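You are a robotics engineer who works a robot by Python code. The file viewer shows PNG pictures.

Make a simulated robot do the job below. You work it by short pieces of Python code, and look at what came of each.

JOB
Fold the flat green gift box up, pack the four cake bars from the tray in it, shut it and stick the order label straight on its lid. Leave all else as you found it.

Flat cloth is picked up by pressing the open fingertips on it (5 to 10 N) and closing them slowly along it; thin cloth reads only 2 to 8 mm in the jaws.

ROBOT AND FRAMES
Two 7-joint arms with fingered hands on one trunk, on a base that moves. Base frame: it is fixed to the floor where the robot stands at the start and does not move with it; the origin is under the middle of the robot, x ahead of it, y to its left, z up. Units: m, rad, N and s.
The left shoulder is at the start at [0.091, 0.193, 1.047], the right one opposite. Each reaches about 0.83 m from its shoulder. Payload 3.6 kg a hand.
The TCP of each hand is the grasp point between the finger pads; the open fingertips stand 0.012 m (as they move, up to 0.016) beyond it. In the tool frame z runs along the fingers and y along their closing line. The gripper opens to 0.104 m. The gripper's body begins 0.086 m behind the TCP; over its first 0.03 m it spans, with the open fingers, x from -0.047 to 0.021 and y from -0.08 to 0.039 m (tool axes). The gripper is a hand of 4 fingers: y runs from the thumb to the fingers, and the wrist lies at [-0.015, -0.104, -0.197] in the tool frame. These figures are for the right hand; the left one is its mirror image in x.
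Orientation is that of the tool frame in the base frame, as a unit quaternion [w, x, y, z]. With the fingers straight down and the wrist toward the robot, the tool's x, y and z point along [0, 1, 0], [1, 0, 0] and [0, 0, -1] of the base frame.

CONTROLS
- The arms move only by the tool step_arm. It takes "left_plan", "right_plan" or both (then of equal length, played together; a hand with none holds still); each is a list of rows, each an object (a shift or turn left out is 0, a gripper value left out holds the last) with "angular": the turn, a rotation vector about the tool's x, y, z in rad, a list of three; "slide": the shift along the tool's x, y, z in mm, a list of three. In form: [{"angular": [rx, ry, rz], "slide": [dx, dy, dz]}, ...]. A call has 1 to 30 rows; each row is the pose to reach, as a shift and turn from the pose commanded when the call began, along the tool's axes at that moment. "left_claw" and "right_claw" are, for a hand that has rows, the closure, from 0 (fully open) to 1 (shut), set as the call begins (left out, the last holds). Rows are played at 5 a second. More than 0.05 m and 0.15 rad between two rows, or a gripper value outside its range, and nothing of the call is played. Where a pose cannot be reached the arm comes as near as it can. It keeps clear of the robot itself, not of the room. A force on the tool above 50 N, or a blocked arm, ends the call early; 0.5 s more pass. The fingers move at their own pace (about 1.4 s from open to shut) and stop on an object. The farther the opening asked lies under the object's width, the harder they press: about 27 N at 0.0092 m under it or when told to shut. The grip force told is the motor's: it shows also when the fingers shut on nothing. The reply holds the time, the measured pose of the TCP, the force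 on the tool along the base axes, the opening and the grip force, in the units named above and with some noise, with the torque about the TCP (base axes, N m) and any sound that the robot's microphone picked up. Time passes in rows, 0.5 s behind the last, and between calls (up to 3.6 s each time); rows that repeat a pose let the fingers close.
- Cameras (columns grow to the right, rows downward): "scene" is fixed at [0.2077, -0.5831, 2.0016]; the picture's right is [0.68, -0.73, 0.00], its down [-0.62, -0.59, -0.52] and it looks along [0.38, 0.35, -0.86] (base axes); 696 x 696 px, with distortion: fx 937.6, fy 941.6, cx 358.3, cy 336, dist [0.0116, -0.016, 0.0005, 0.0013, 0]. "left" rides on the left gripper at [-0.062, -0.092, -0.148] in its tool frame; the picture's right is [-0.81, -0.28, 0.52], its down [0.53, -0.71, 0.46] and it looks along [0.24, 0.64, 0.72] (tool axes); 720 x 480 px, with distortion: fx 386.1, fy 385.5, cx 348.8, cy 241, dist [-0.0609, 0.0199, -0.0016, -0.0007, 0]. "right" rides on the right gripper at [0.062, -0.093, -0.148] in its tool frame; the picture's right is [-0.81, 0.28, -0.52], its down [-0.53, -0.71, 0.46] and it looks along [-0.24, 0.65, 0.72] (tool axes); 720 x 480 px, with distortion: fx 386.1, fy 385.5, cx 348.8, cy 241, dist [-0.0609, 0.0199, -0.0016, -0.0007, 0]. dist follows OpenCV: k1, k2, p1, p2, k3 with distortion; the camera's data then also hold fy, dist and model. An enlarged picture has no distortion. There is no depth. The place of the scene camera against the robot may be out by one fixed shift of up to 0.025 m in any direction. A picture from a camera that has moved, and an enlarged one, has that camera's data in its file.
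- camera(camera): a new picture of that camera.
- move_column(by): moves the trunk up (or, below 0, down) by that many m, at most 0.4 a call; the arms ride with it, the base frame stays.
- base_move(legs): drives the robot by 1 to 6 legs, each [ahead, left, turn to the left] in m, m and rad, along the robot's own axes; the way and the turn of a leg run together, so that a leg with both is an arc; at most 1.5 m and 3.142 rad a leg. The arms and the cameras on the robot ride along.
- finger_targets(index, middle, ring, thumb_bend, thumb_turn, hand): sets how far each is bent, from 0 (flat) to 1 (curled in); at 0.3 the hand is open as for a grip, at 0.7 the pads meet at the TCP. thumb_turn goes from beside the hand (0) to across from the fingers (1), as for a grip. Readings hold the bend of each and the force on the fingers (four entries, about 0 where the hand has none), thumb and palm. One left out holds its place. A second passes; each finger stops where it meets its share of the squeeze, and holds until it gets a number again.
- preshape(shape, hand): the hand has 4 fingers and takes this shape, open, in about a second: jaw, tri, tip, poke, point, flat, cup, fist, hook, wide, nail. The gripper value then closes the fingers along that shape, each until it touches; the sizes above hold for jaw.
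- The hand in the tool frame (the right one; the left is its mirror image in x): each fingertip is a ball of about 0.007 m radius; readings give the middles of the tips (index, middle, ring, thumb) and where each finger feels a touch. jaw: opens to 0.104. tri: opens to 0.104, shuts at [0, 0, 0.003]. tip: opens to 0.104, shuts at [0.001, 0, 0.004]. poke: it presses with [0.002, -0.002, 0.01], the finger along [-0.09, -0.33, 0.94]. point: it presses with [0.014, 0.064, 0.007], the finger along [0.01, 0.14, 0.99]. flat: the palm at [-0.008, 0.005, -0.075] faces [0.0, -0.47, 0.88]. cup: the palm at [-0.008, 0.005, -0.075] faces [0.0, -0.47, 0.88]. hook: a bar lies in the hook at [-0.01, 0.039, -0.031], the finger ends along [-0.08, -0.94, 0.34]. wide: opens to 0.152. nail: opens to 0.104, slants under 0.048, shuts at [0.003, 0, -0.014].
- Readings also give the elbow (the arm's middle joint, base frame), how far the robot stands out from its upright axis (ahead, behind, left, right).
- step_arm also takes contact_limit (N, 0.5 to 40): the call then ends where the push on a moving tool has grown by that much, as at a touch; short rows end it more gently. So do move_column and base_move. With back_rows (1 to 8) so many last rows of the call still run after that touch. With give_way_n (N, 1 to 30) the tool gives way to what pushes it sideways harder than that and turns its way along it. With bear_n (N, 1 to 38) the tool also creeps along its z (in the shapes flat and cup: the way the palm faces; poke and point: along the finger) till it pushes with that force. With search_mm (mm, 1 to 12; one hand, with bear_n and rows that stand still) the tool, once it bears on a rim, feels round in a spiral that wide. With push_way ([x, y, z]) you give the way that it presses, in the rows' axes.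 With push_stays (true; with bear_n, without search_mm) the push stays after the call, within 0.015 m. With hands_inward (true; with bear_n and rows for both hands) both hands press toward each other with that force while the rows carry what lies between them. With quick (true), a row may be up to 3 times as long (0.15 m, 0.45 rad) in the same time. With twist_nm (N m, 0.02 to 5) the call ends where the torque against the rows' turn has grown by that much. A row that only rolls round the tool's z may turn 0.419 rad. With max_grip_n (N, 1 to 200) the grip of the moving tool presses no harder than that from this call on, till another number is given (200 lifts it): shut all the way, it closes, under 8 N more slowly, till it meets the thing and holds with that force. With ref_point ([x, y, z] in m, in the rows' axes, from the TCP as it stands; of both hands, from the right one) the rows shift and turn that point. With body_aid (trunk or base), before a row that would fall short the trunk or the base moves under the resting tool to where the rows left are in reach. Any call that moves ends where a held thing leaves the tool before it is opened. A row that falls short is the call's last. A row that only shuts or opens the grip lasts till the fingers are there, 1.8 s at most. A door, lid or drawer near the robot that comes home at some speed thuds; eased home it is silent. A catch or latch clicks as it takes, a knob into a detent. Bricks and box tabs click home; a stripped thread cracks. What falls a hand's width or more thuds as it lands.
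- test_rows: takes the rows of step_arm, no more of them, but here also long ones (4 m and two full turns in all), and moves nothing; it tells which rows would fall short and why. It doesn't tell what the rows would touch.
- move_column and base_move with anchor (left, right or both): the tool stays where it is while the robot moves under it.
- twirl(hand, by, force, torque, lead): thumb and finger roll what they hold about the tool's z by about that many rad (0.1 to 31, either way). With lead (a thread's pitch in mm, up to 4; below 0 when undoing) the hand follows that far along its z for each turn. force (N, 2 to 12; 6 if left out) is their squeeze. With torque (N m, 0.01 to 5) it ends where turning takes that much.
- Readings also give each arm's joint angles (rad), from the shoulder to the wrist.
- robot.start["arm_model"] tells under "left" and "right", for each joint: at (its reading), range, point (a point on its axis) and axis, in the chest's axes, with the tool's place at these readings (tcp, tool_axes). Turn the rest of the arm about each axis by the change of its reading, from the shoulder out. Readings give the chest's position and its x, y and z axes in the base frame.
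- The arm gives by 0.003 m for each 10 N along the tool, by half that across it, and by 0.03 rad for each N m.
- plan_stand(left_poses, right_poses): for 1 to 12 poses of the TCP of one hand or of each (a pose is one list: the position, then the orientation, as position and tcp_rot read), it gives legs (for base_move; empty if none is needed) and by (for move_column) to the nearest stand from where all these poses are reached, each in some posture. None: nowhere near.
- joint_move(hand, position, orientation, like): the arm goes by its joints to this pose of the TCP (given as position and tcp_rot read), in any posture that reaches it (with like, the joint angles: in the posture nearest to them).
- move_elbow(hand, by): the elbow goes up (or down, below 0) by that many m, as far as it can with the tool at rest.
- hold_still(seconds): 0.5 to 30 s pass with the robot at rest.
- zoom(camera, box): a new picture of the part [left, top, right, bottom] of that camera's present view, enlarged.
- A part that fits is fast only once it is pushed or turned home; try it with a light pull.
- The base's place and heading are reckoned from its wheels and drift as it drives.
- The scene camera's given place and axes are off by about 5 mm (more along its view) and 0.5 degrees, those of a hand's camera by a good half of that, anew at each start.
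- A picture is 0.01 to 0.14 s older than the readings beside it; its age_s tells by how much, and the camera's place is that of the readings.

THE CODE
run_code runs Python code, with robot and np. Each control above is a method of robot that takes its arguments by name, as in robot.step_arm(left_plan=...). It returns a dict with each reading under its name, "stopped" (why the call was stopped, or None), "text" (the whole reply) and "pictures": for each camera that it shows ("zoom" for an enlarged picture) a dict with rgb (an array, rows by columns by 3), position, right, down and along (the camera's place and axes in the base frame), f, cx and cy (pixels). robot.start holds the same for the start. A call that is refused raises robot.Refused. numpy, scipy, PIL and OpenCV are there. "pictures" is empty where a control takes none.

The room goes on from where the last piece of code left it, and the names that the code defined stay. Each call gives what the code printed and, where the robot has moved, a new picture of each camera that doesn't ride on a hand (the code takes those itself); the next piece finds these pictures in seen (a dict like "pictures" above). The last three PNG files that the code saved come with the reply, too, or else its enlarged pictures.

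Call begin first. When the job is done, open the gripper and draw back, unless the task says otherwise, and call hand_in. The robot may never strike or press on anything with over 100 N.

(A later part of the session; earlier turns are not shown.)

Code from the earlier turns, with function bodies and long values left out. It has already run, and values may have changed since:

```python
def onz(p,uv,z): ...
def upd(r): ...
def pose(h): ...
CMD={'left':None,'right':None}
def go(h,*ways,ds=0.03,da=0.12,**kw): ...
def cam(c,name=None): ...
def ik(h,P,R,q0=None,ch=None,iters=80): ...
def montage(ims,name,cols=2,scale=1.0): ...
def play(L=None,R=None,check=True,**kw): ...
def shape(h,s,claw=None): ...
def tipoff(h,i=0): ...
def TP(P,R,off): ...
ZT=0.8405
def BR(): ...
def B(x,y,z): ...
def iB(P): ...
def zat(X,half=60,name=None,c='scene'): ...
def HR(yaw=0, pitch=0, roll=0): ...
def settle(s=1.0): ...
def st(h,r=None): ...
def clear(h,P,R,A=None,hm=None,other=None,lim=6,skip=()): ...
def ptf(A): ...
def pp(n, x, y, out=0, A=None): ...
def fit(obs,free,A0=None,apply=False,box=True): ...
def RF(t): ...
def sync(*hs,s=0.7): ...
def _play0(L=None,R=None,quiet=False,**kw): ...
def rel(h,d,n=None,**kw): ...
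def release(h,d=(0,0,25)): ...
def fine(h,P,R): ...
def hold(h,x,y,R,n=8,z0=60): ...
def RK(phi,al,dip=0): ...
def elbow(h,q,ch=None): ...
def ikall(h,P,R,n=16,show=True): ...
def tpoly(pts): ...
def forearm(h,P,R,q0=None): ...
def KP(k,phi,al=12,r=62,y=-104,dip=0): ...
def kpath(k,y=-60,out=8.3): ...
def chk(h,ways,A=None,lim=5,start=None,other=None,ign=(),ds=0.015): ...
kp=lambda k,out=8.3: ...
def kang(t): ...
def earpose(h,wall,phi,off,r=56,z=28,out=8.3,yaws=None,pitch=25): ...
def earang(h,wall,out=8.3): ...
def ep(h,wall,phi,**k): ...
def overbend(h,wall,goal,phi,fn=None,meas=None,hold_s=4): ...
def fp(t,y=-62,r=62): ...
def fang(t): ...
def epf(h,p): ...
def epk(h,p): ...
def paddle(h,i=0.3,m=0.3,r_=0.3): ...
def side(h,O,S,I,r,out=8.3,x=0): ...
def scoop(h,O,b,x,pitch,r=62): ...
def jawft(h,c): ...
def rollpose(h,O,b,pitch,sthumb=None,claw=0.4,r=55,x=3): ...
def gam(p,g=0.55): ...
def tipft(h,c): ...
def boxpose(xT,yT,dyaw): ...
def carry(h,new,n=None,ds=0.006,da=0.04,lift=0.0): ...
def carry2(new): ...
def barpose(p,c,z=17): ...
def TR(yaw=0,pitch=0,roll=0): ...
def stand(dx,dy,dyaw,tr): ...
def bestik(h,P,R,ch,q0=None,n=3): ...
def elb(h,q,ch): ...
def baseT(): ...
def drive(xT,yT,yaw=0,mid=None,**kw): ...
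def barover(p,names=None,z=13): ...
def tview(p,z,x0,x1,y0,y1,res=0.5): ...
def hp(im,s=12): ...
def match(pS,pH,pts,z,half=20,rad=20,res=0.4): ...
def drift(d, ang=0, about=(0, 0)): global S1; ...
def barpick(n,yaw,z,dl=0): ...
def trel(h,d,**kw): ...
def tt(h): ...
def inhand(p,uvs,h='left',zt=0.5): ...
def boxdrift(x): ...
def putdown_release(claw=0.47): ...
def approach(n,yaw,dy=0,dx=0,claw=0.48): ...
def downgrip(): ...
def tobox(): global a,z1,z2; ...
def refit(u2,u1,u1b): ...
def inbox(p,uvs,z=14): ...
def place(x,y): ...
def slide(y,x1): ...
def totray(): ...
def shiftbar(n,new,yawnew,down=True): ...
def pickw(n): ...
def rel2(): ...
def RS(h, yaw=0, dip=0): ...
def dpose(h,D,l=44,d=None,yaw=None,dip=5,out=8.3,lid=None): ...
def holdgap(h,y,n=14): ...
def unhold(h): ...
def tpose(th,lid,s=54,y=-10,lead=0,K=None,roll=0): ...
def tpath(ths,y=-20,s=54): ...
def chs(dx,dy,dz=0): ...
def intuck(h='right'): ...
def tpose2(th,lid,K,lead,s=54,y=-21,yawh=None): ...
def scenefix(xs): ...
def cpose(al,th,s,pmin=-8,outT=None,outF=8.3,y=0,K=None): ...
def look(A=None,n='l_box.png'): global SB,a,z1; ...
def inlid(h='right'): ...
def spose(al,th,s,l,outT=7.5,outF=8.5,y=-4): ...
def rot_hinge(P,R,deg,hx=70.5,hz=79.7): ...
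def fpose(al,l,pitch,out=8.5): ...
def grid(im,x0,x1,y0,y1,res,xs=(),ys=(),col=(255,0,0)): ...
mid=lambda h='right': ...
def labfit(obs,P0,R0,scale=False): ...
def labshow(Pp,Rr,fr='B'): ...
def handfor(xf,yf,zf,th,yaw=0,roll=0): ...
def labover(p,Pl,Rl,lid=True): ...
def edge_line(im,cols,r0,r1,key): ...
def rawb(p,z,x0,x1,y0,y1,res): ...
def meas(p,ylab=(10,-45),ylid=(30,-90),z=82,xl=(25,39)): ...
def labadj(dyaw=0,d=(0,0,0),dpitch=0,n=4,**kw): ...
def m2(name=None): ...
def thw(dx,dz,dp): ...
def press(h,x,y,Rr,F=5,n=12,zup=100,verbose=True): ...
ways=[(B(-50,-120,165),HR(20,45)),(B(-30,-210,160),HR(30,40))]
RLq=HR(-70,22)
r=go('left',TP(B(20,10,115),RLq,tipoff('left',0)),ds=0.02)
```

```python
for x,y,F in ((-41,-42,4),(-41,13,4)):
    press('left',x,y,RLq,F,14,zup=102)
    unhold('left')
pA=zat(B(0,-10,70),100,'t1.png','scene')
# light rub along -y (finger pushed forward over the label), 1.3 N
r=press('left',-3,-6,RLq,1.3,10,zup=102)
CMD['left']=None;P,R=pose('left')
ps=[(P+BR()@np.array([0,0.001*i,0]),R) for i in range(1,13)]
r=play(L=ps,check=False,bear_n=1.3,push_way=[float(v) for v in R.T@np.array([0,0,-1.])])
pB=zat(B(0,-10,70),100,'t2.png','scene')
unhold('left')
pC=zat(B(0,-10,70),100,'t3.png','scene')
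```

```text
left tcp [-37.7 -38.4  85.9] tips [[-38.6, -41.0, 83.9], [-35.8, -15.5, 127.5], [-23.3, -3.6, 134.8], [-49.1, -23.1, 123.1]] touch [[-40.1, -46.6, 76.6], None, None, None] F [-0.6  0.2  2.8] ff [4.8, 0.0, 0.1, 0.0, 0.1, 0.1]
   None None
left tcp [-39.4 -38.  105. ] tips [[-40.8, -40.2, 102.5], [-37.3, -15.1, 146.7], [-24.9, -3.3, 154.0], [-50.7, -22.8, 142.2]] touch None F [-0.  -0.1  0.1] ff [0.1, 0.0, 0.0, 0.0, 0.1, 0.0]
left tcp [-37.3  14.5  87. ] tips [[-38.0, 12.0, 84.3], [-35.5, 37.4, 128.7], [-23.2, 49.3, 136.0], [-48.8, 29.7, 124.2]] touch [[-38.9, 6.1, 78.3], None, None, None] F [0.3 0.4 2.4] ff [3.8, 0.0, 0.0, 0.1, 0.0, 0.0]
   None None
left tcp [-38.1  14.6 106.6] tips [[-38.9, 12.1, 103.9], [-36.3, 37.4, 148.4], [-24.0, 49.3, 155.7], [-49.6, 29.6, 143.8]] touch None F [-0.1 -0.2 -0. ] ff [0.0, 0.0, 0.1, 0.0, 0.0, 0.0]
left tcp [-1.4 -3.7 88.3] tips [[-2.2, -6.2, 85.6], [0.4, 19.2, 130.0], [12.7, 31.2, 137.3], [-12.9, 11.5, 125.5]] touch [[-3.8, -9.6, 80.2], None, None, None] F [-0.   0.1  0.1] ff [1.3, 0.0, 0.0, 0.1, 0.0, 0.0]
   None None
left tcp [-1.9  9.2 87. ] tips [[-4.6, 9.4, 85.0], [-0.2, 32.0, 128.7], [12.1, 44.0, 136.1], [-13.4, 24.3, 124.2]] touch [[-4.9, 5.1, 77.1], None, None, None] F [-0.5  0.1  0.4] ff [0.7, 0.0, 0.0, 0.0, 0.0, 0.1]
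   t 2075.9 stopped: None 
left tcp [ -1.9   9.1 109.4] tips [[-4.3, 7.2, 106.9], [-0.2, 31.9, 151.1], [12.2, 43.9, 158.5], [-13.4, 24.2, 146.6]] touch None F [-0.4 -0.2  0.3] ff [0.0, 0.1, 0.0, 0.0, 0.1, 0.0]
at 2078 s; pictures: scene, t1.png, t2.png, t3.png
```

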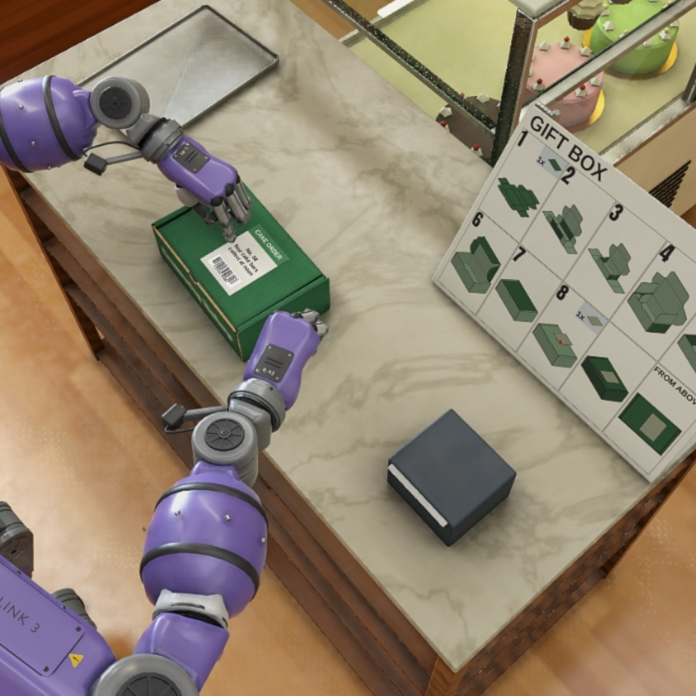

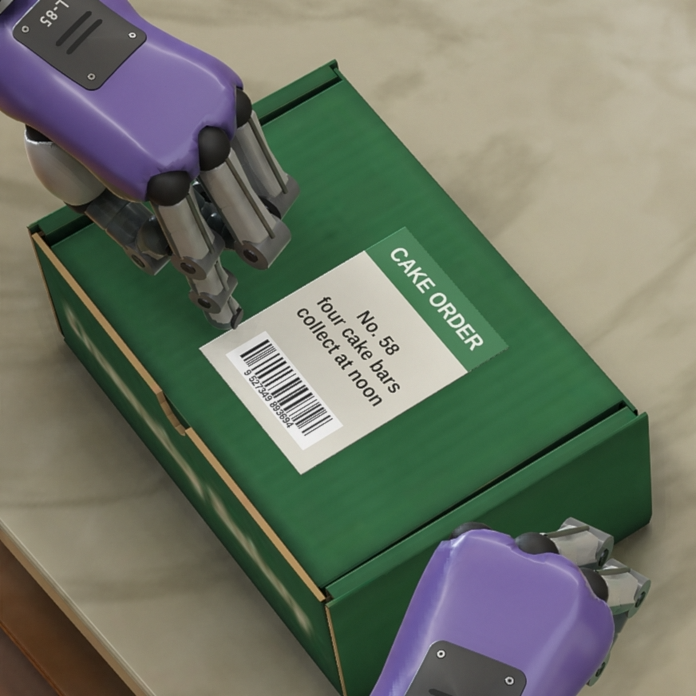

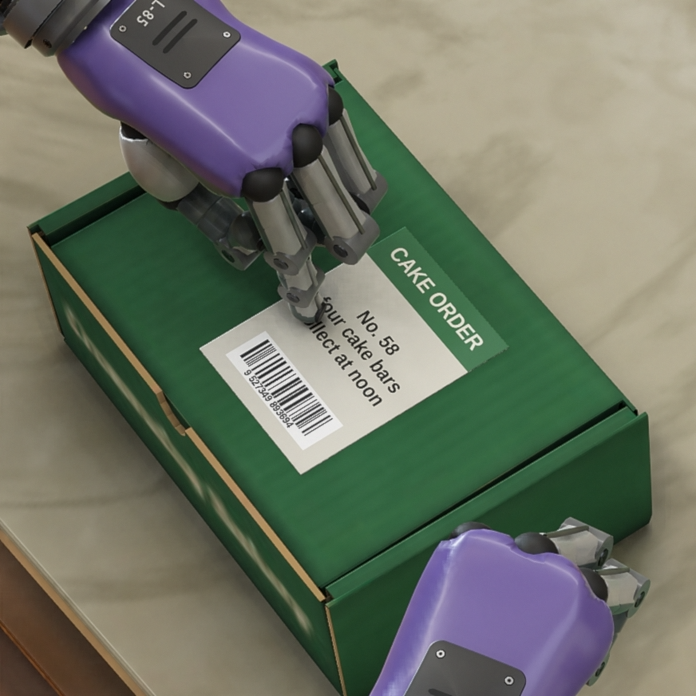

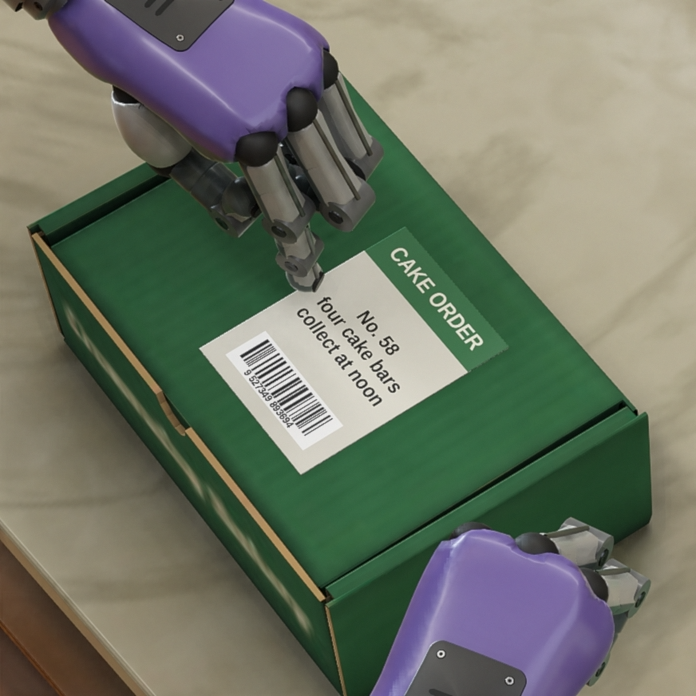

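```python
RLq2=HR(-70,20)
r=press('left',8,-14,RLq2,9.5,22,zup=103)
print(r['left_wrist_force'])
pD=zat(B(0,-10,70),100,'t1.png','scene')
qD=zat(B(-30,0,80),200,'t2.png','right')
unhold('left')
```

```text
left tcp [ 12.7 -13.2  88.6] tips [[4.4, -9.8, 85.6], [14.6, 8.4, 131.0], [26.9, 20.2, 138.6], [1.3, 0.8, 126.3]] touch [[4.2, -14.1, 78.7], None, None, None] F [-0.8 -0.8  8.6] ff [9.6, 0.0, 0.0, 0.1, 0.1, 0.0]
   None None
[1.0, -1.6, 9.6]
  off left [-1.6  0.3 -4.8] ang 0.6
left tcp [ 11.1 -13.  105.4] tips [[9.8, -14.5, 101.9], [13.2, 8.3, 147.9], [25.6, 19.9, 155.6], [-0.1, 0.7, 143.2]] touch None F [ 0.   0.1 -0. ] ff [0.0, 0.0, 0.0, 0.1, 0.0, 0.0]
at 2087 s; pictures: scene, t1.png, t2.png
```

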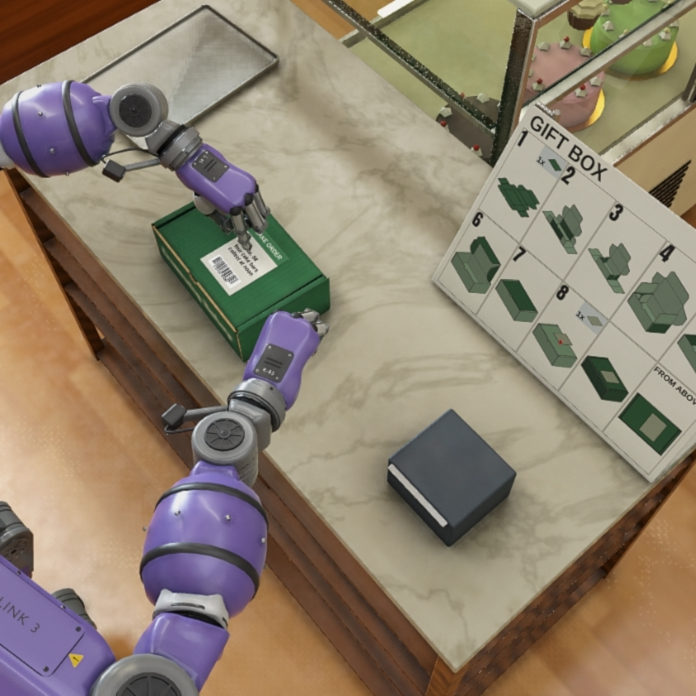

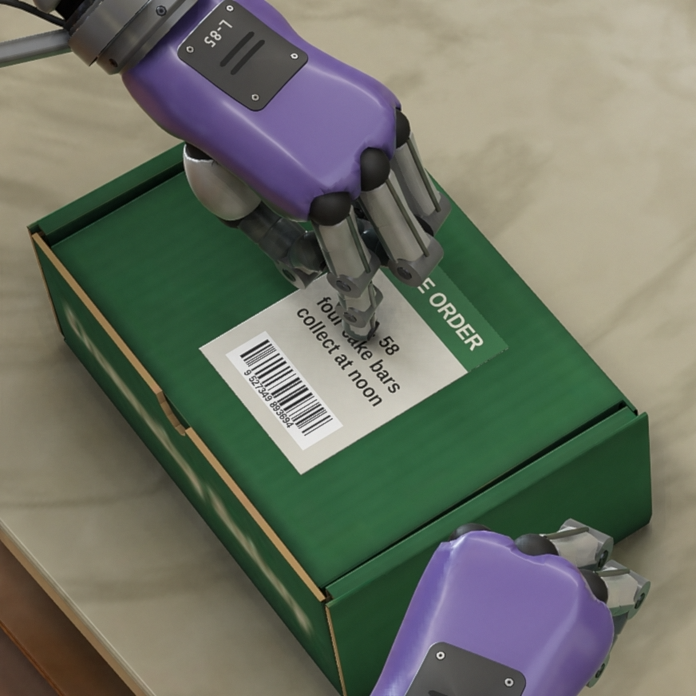

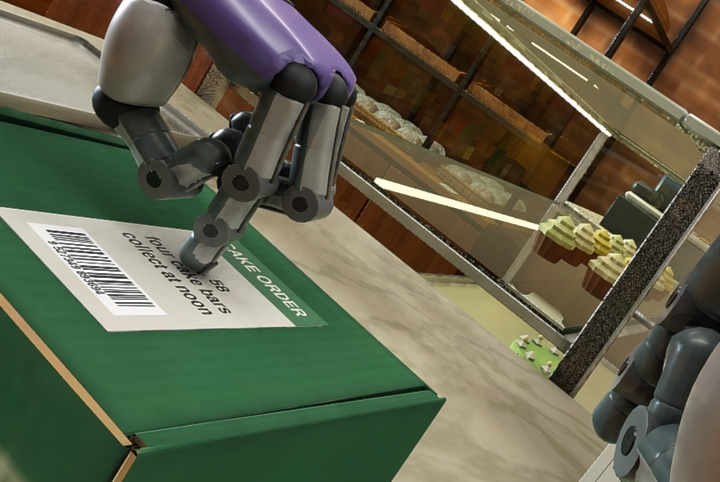

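```python
lw=[(B(20,30,160),HR(-70,25)),(B(0,230,200),HR(-55,30))]
chk('left',lw,lim=15)
r=go('left',*lw,ds=0.025)
rw=[(B(-30,-290,215),HR(25,40))]
chk('right',rw,lim=15)
r=go('right',*rw,ds=0.025)
shape('left','jaw',0.0);shape('right','jaw',0.0)
settle(10)
st('left');st('right')
SF=zat(B(0,0,50),105,'sf.png','scene');meas(SF,z=80,xl=(22,36))
LF=zat(B(0,0,60),150,'lf.png','left')
RF=zat(B(0,0,60),170,'rf.png','right')
```

```text
chk left 19 rows: clear
left tcp [ -1.5 229.5 199.3] tips [[-2.0, 227.3, 196.0], [-8.7, 256.6, 237.8], [-0.3, 272.0, 244.1], [-19.2, 245.2, 233.7]] touch None F [ 0.1 -0.6 -0.7] ff [0.1, 0.0, 0.1, 0.0, 0.0, 0.1]
   t 2089.9 stopped: None 
chk right 7 rows: clear
  off right [-3.7 -1.3  1. ] ang 0.3
right tcp [ -33.7 -291.3  216. ] tips [[-32.1, -287.3, 214.3], [-60.3, -313.3, 250.0], [-59.7, -331.5, 253.4], [-61.1, -297.7, 245.6]] touch None F [ 0.3 -0.1 -0.4] ff [0.0, 0.1, 0.0, 0.0, 0.0, 0.1]
   t 2091.1 stopped: None 
left jaw [[-0.0063, 0.0581, 0.0031], [0.011, 0.0588, 0.004], [0.0267, 0.0596, 0.0006], [0.0002, -0.0594, 0.0004]] [0.31, 0.3, 0.3, 0.35, 0.97]
right jaw [[0.0065, 0.0548, 0.0037], [-0.0117, 0.0589, 0.0045], [-0.0275, 0.0594, 0.0005], [-0.0001, -0.0588, 0.0008]] [0.32, 0.3, 0.3, 0.35, 0.97]
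left tcp [ -1.6 229.1 198.9] tips [[22.9, 182.9, 225.2], [37.7, 191.9, 224.7], [50.0, 201.7, 228.1], [-30.7, 271.3, 168.9]] touch None F [-0.  0. -0.] ff [0.0, 0.0, 0.0, 0.0, 0.0, 0.1]
right tcp [ -33.5 -291.3  215.9] tips [[5.7, -266.8, 250.1], [15.0, -281.8, 250.3], [19.7, -297.0, 253.7], [-73.8, -310.0, 177.4]] touch None F [-0.1  0.   0. ] ff [0.0, 0.0, 0.1, 0.0, 0.0, 0.0]
lid edge -0.10 deg x=72.6 (0.10) | header edge -0.09 deg x=28.9 (0.05) | rel 0.02
at 2111 s; pictures: scene, sf.png, lf.png, rf.png
```

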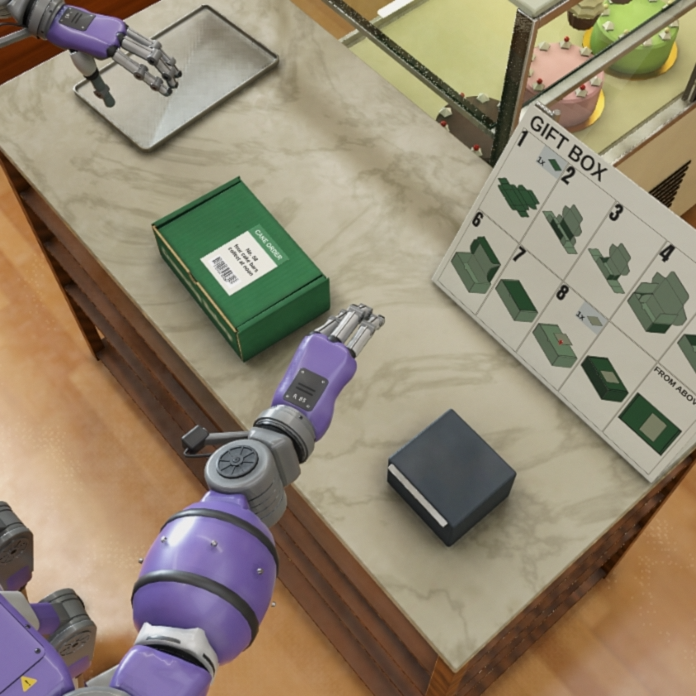

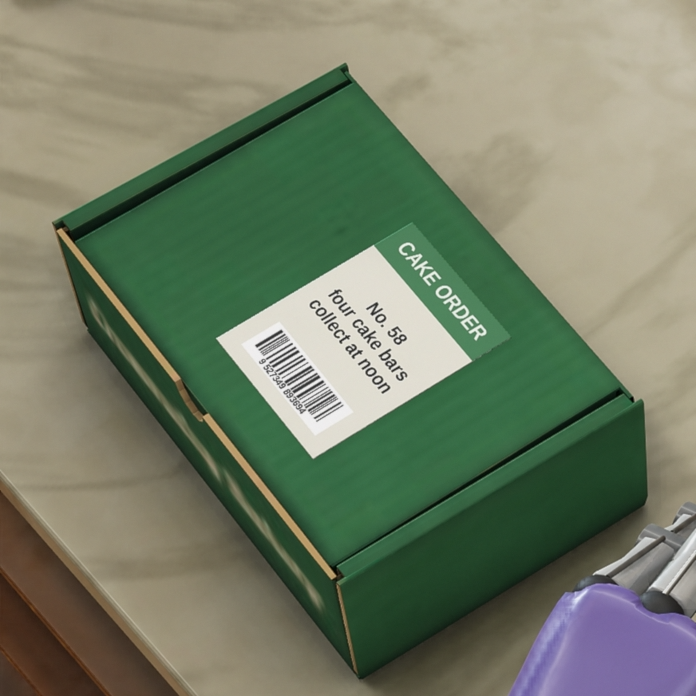

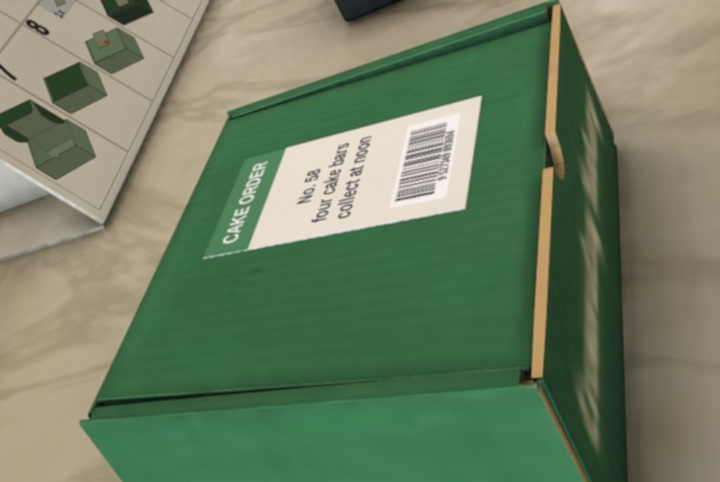

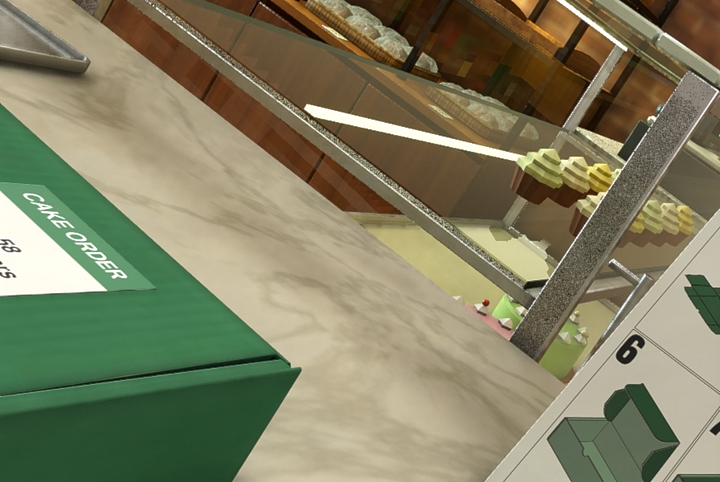

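```python
a=np.asarray(robot.start['pictures']['scene']['rgb']).astype('uint8');b=np.asarray(cam('scene')['rgb']).astype('uint8')
montage([a,b],'cmp.png',cols=2)
for n,uv in (('FL',(412,222)),('NL',(216,339)),('NR',(315,459)),('FR',(511,335))): print(n,iB(onz(SF,uv,ZT+0.079)).round(1))
```

```text
FL [49.5 21.9 79. ]
NL [-51.3  19.6  79. ]
NR [-50.6 -56.3  79. ]
FR [ 49.8 -52.9  79. ]
at 2113 s; pictures: cmp.png
```

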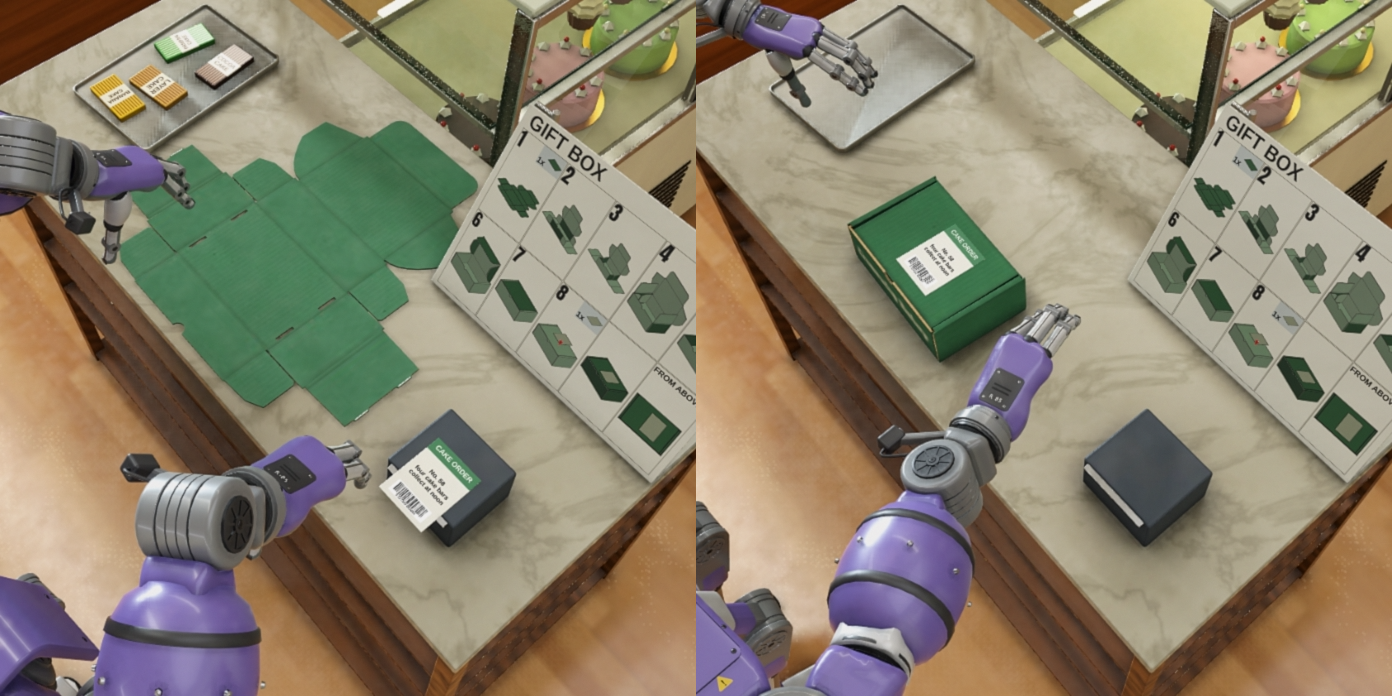

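Request:
hand_in()

```text
Handed in.
```

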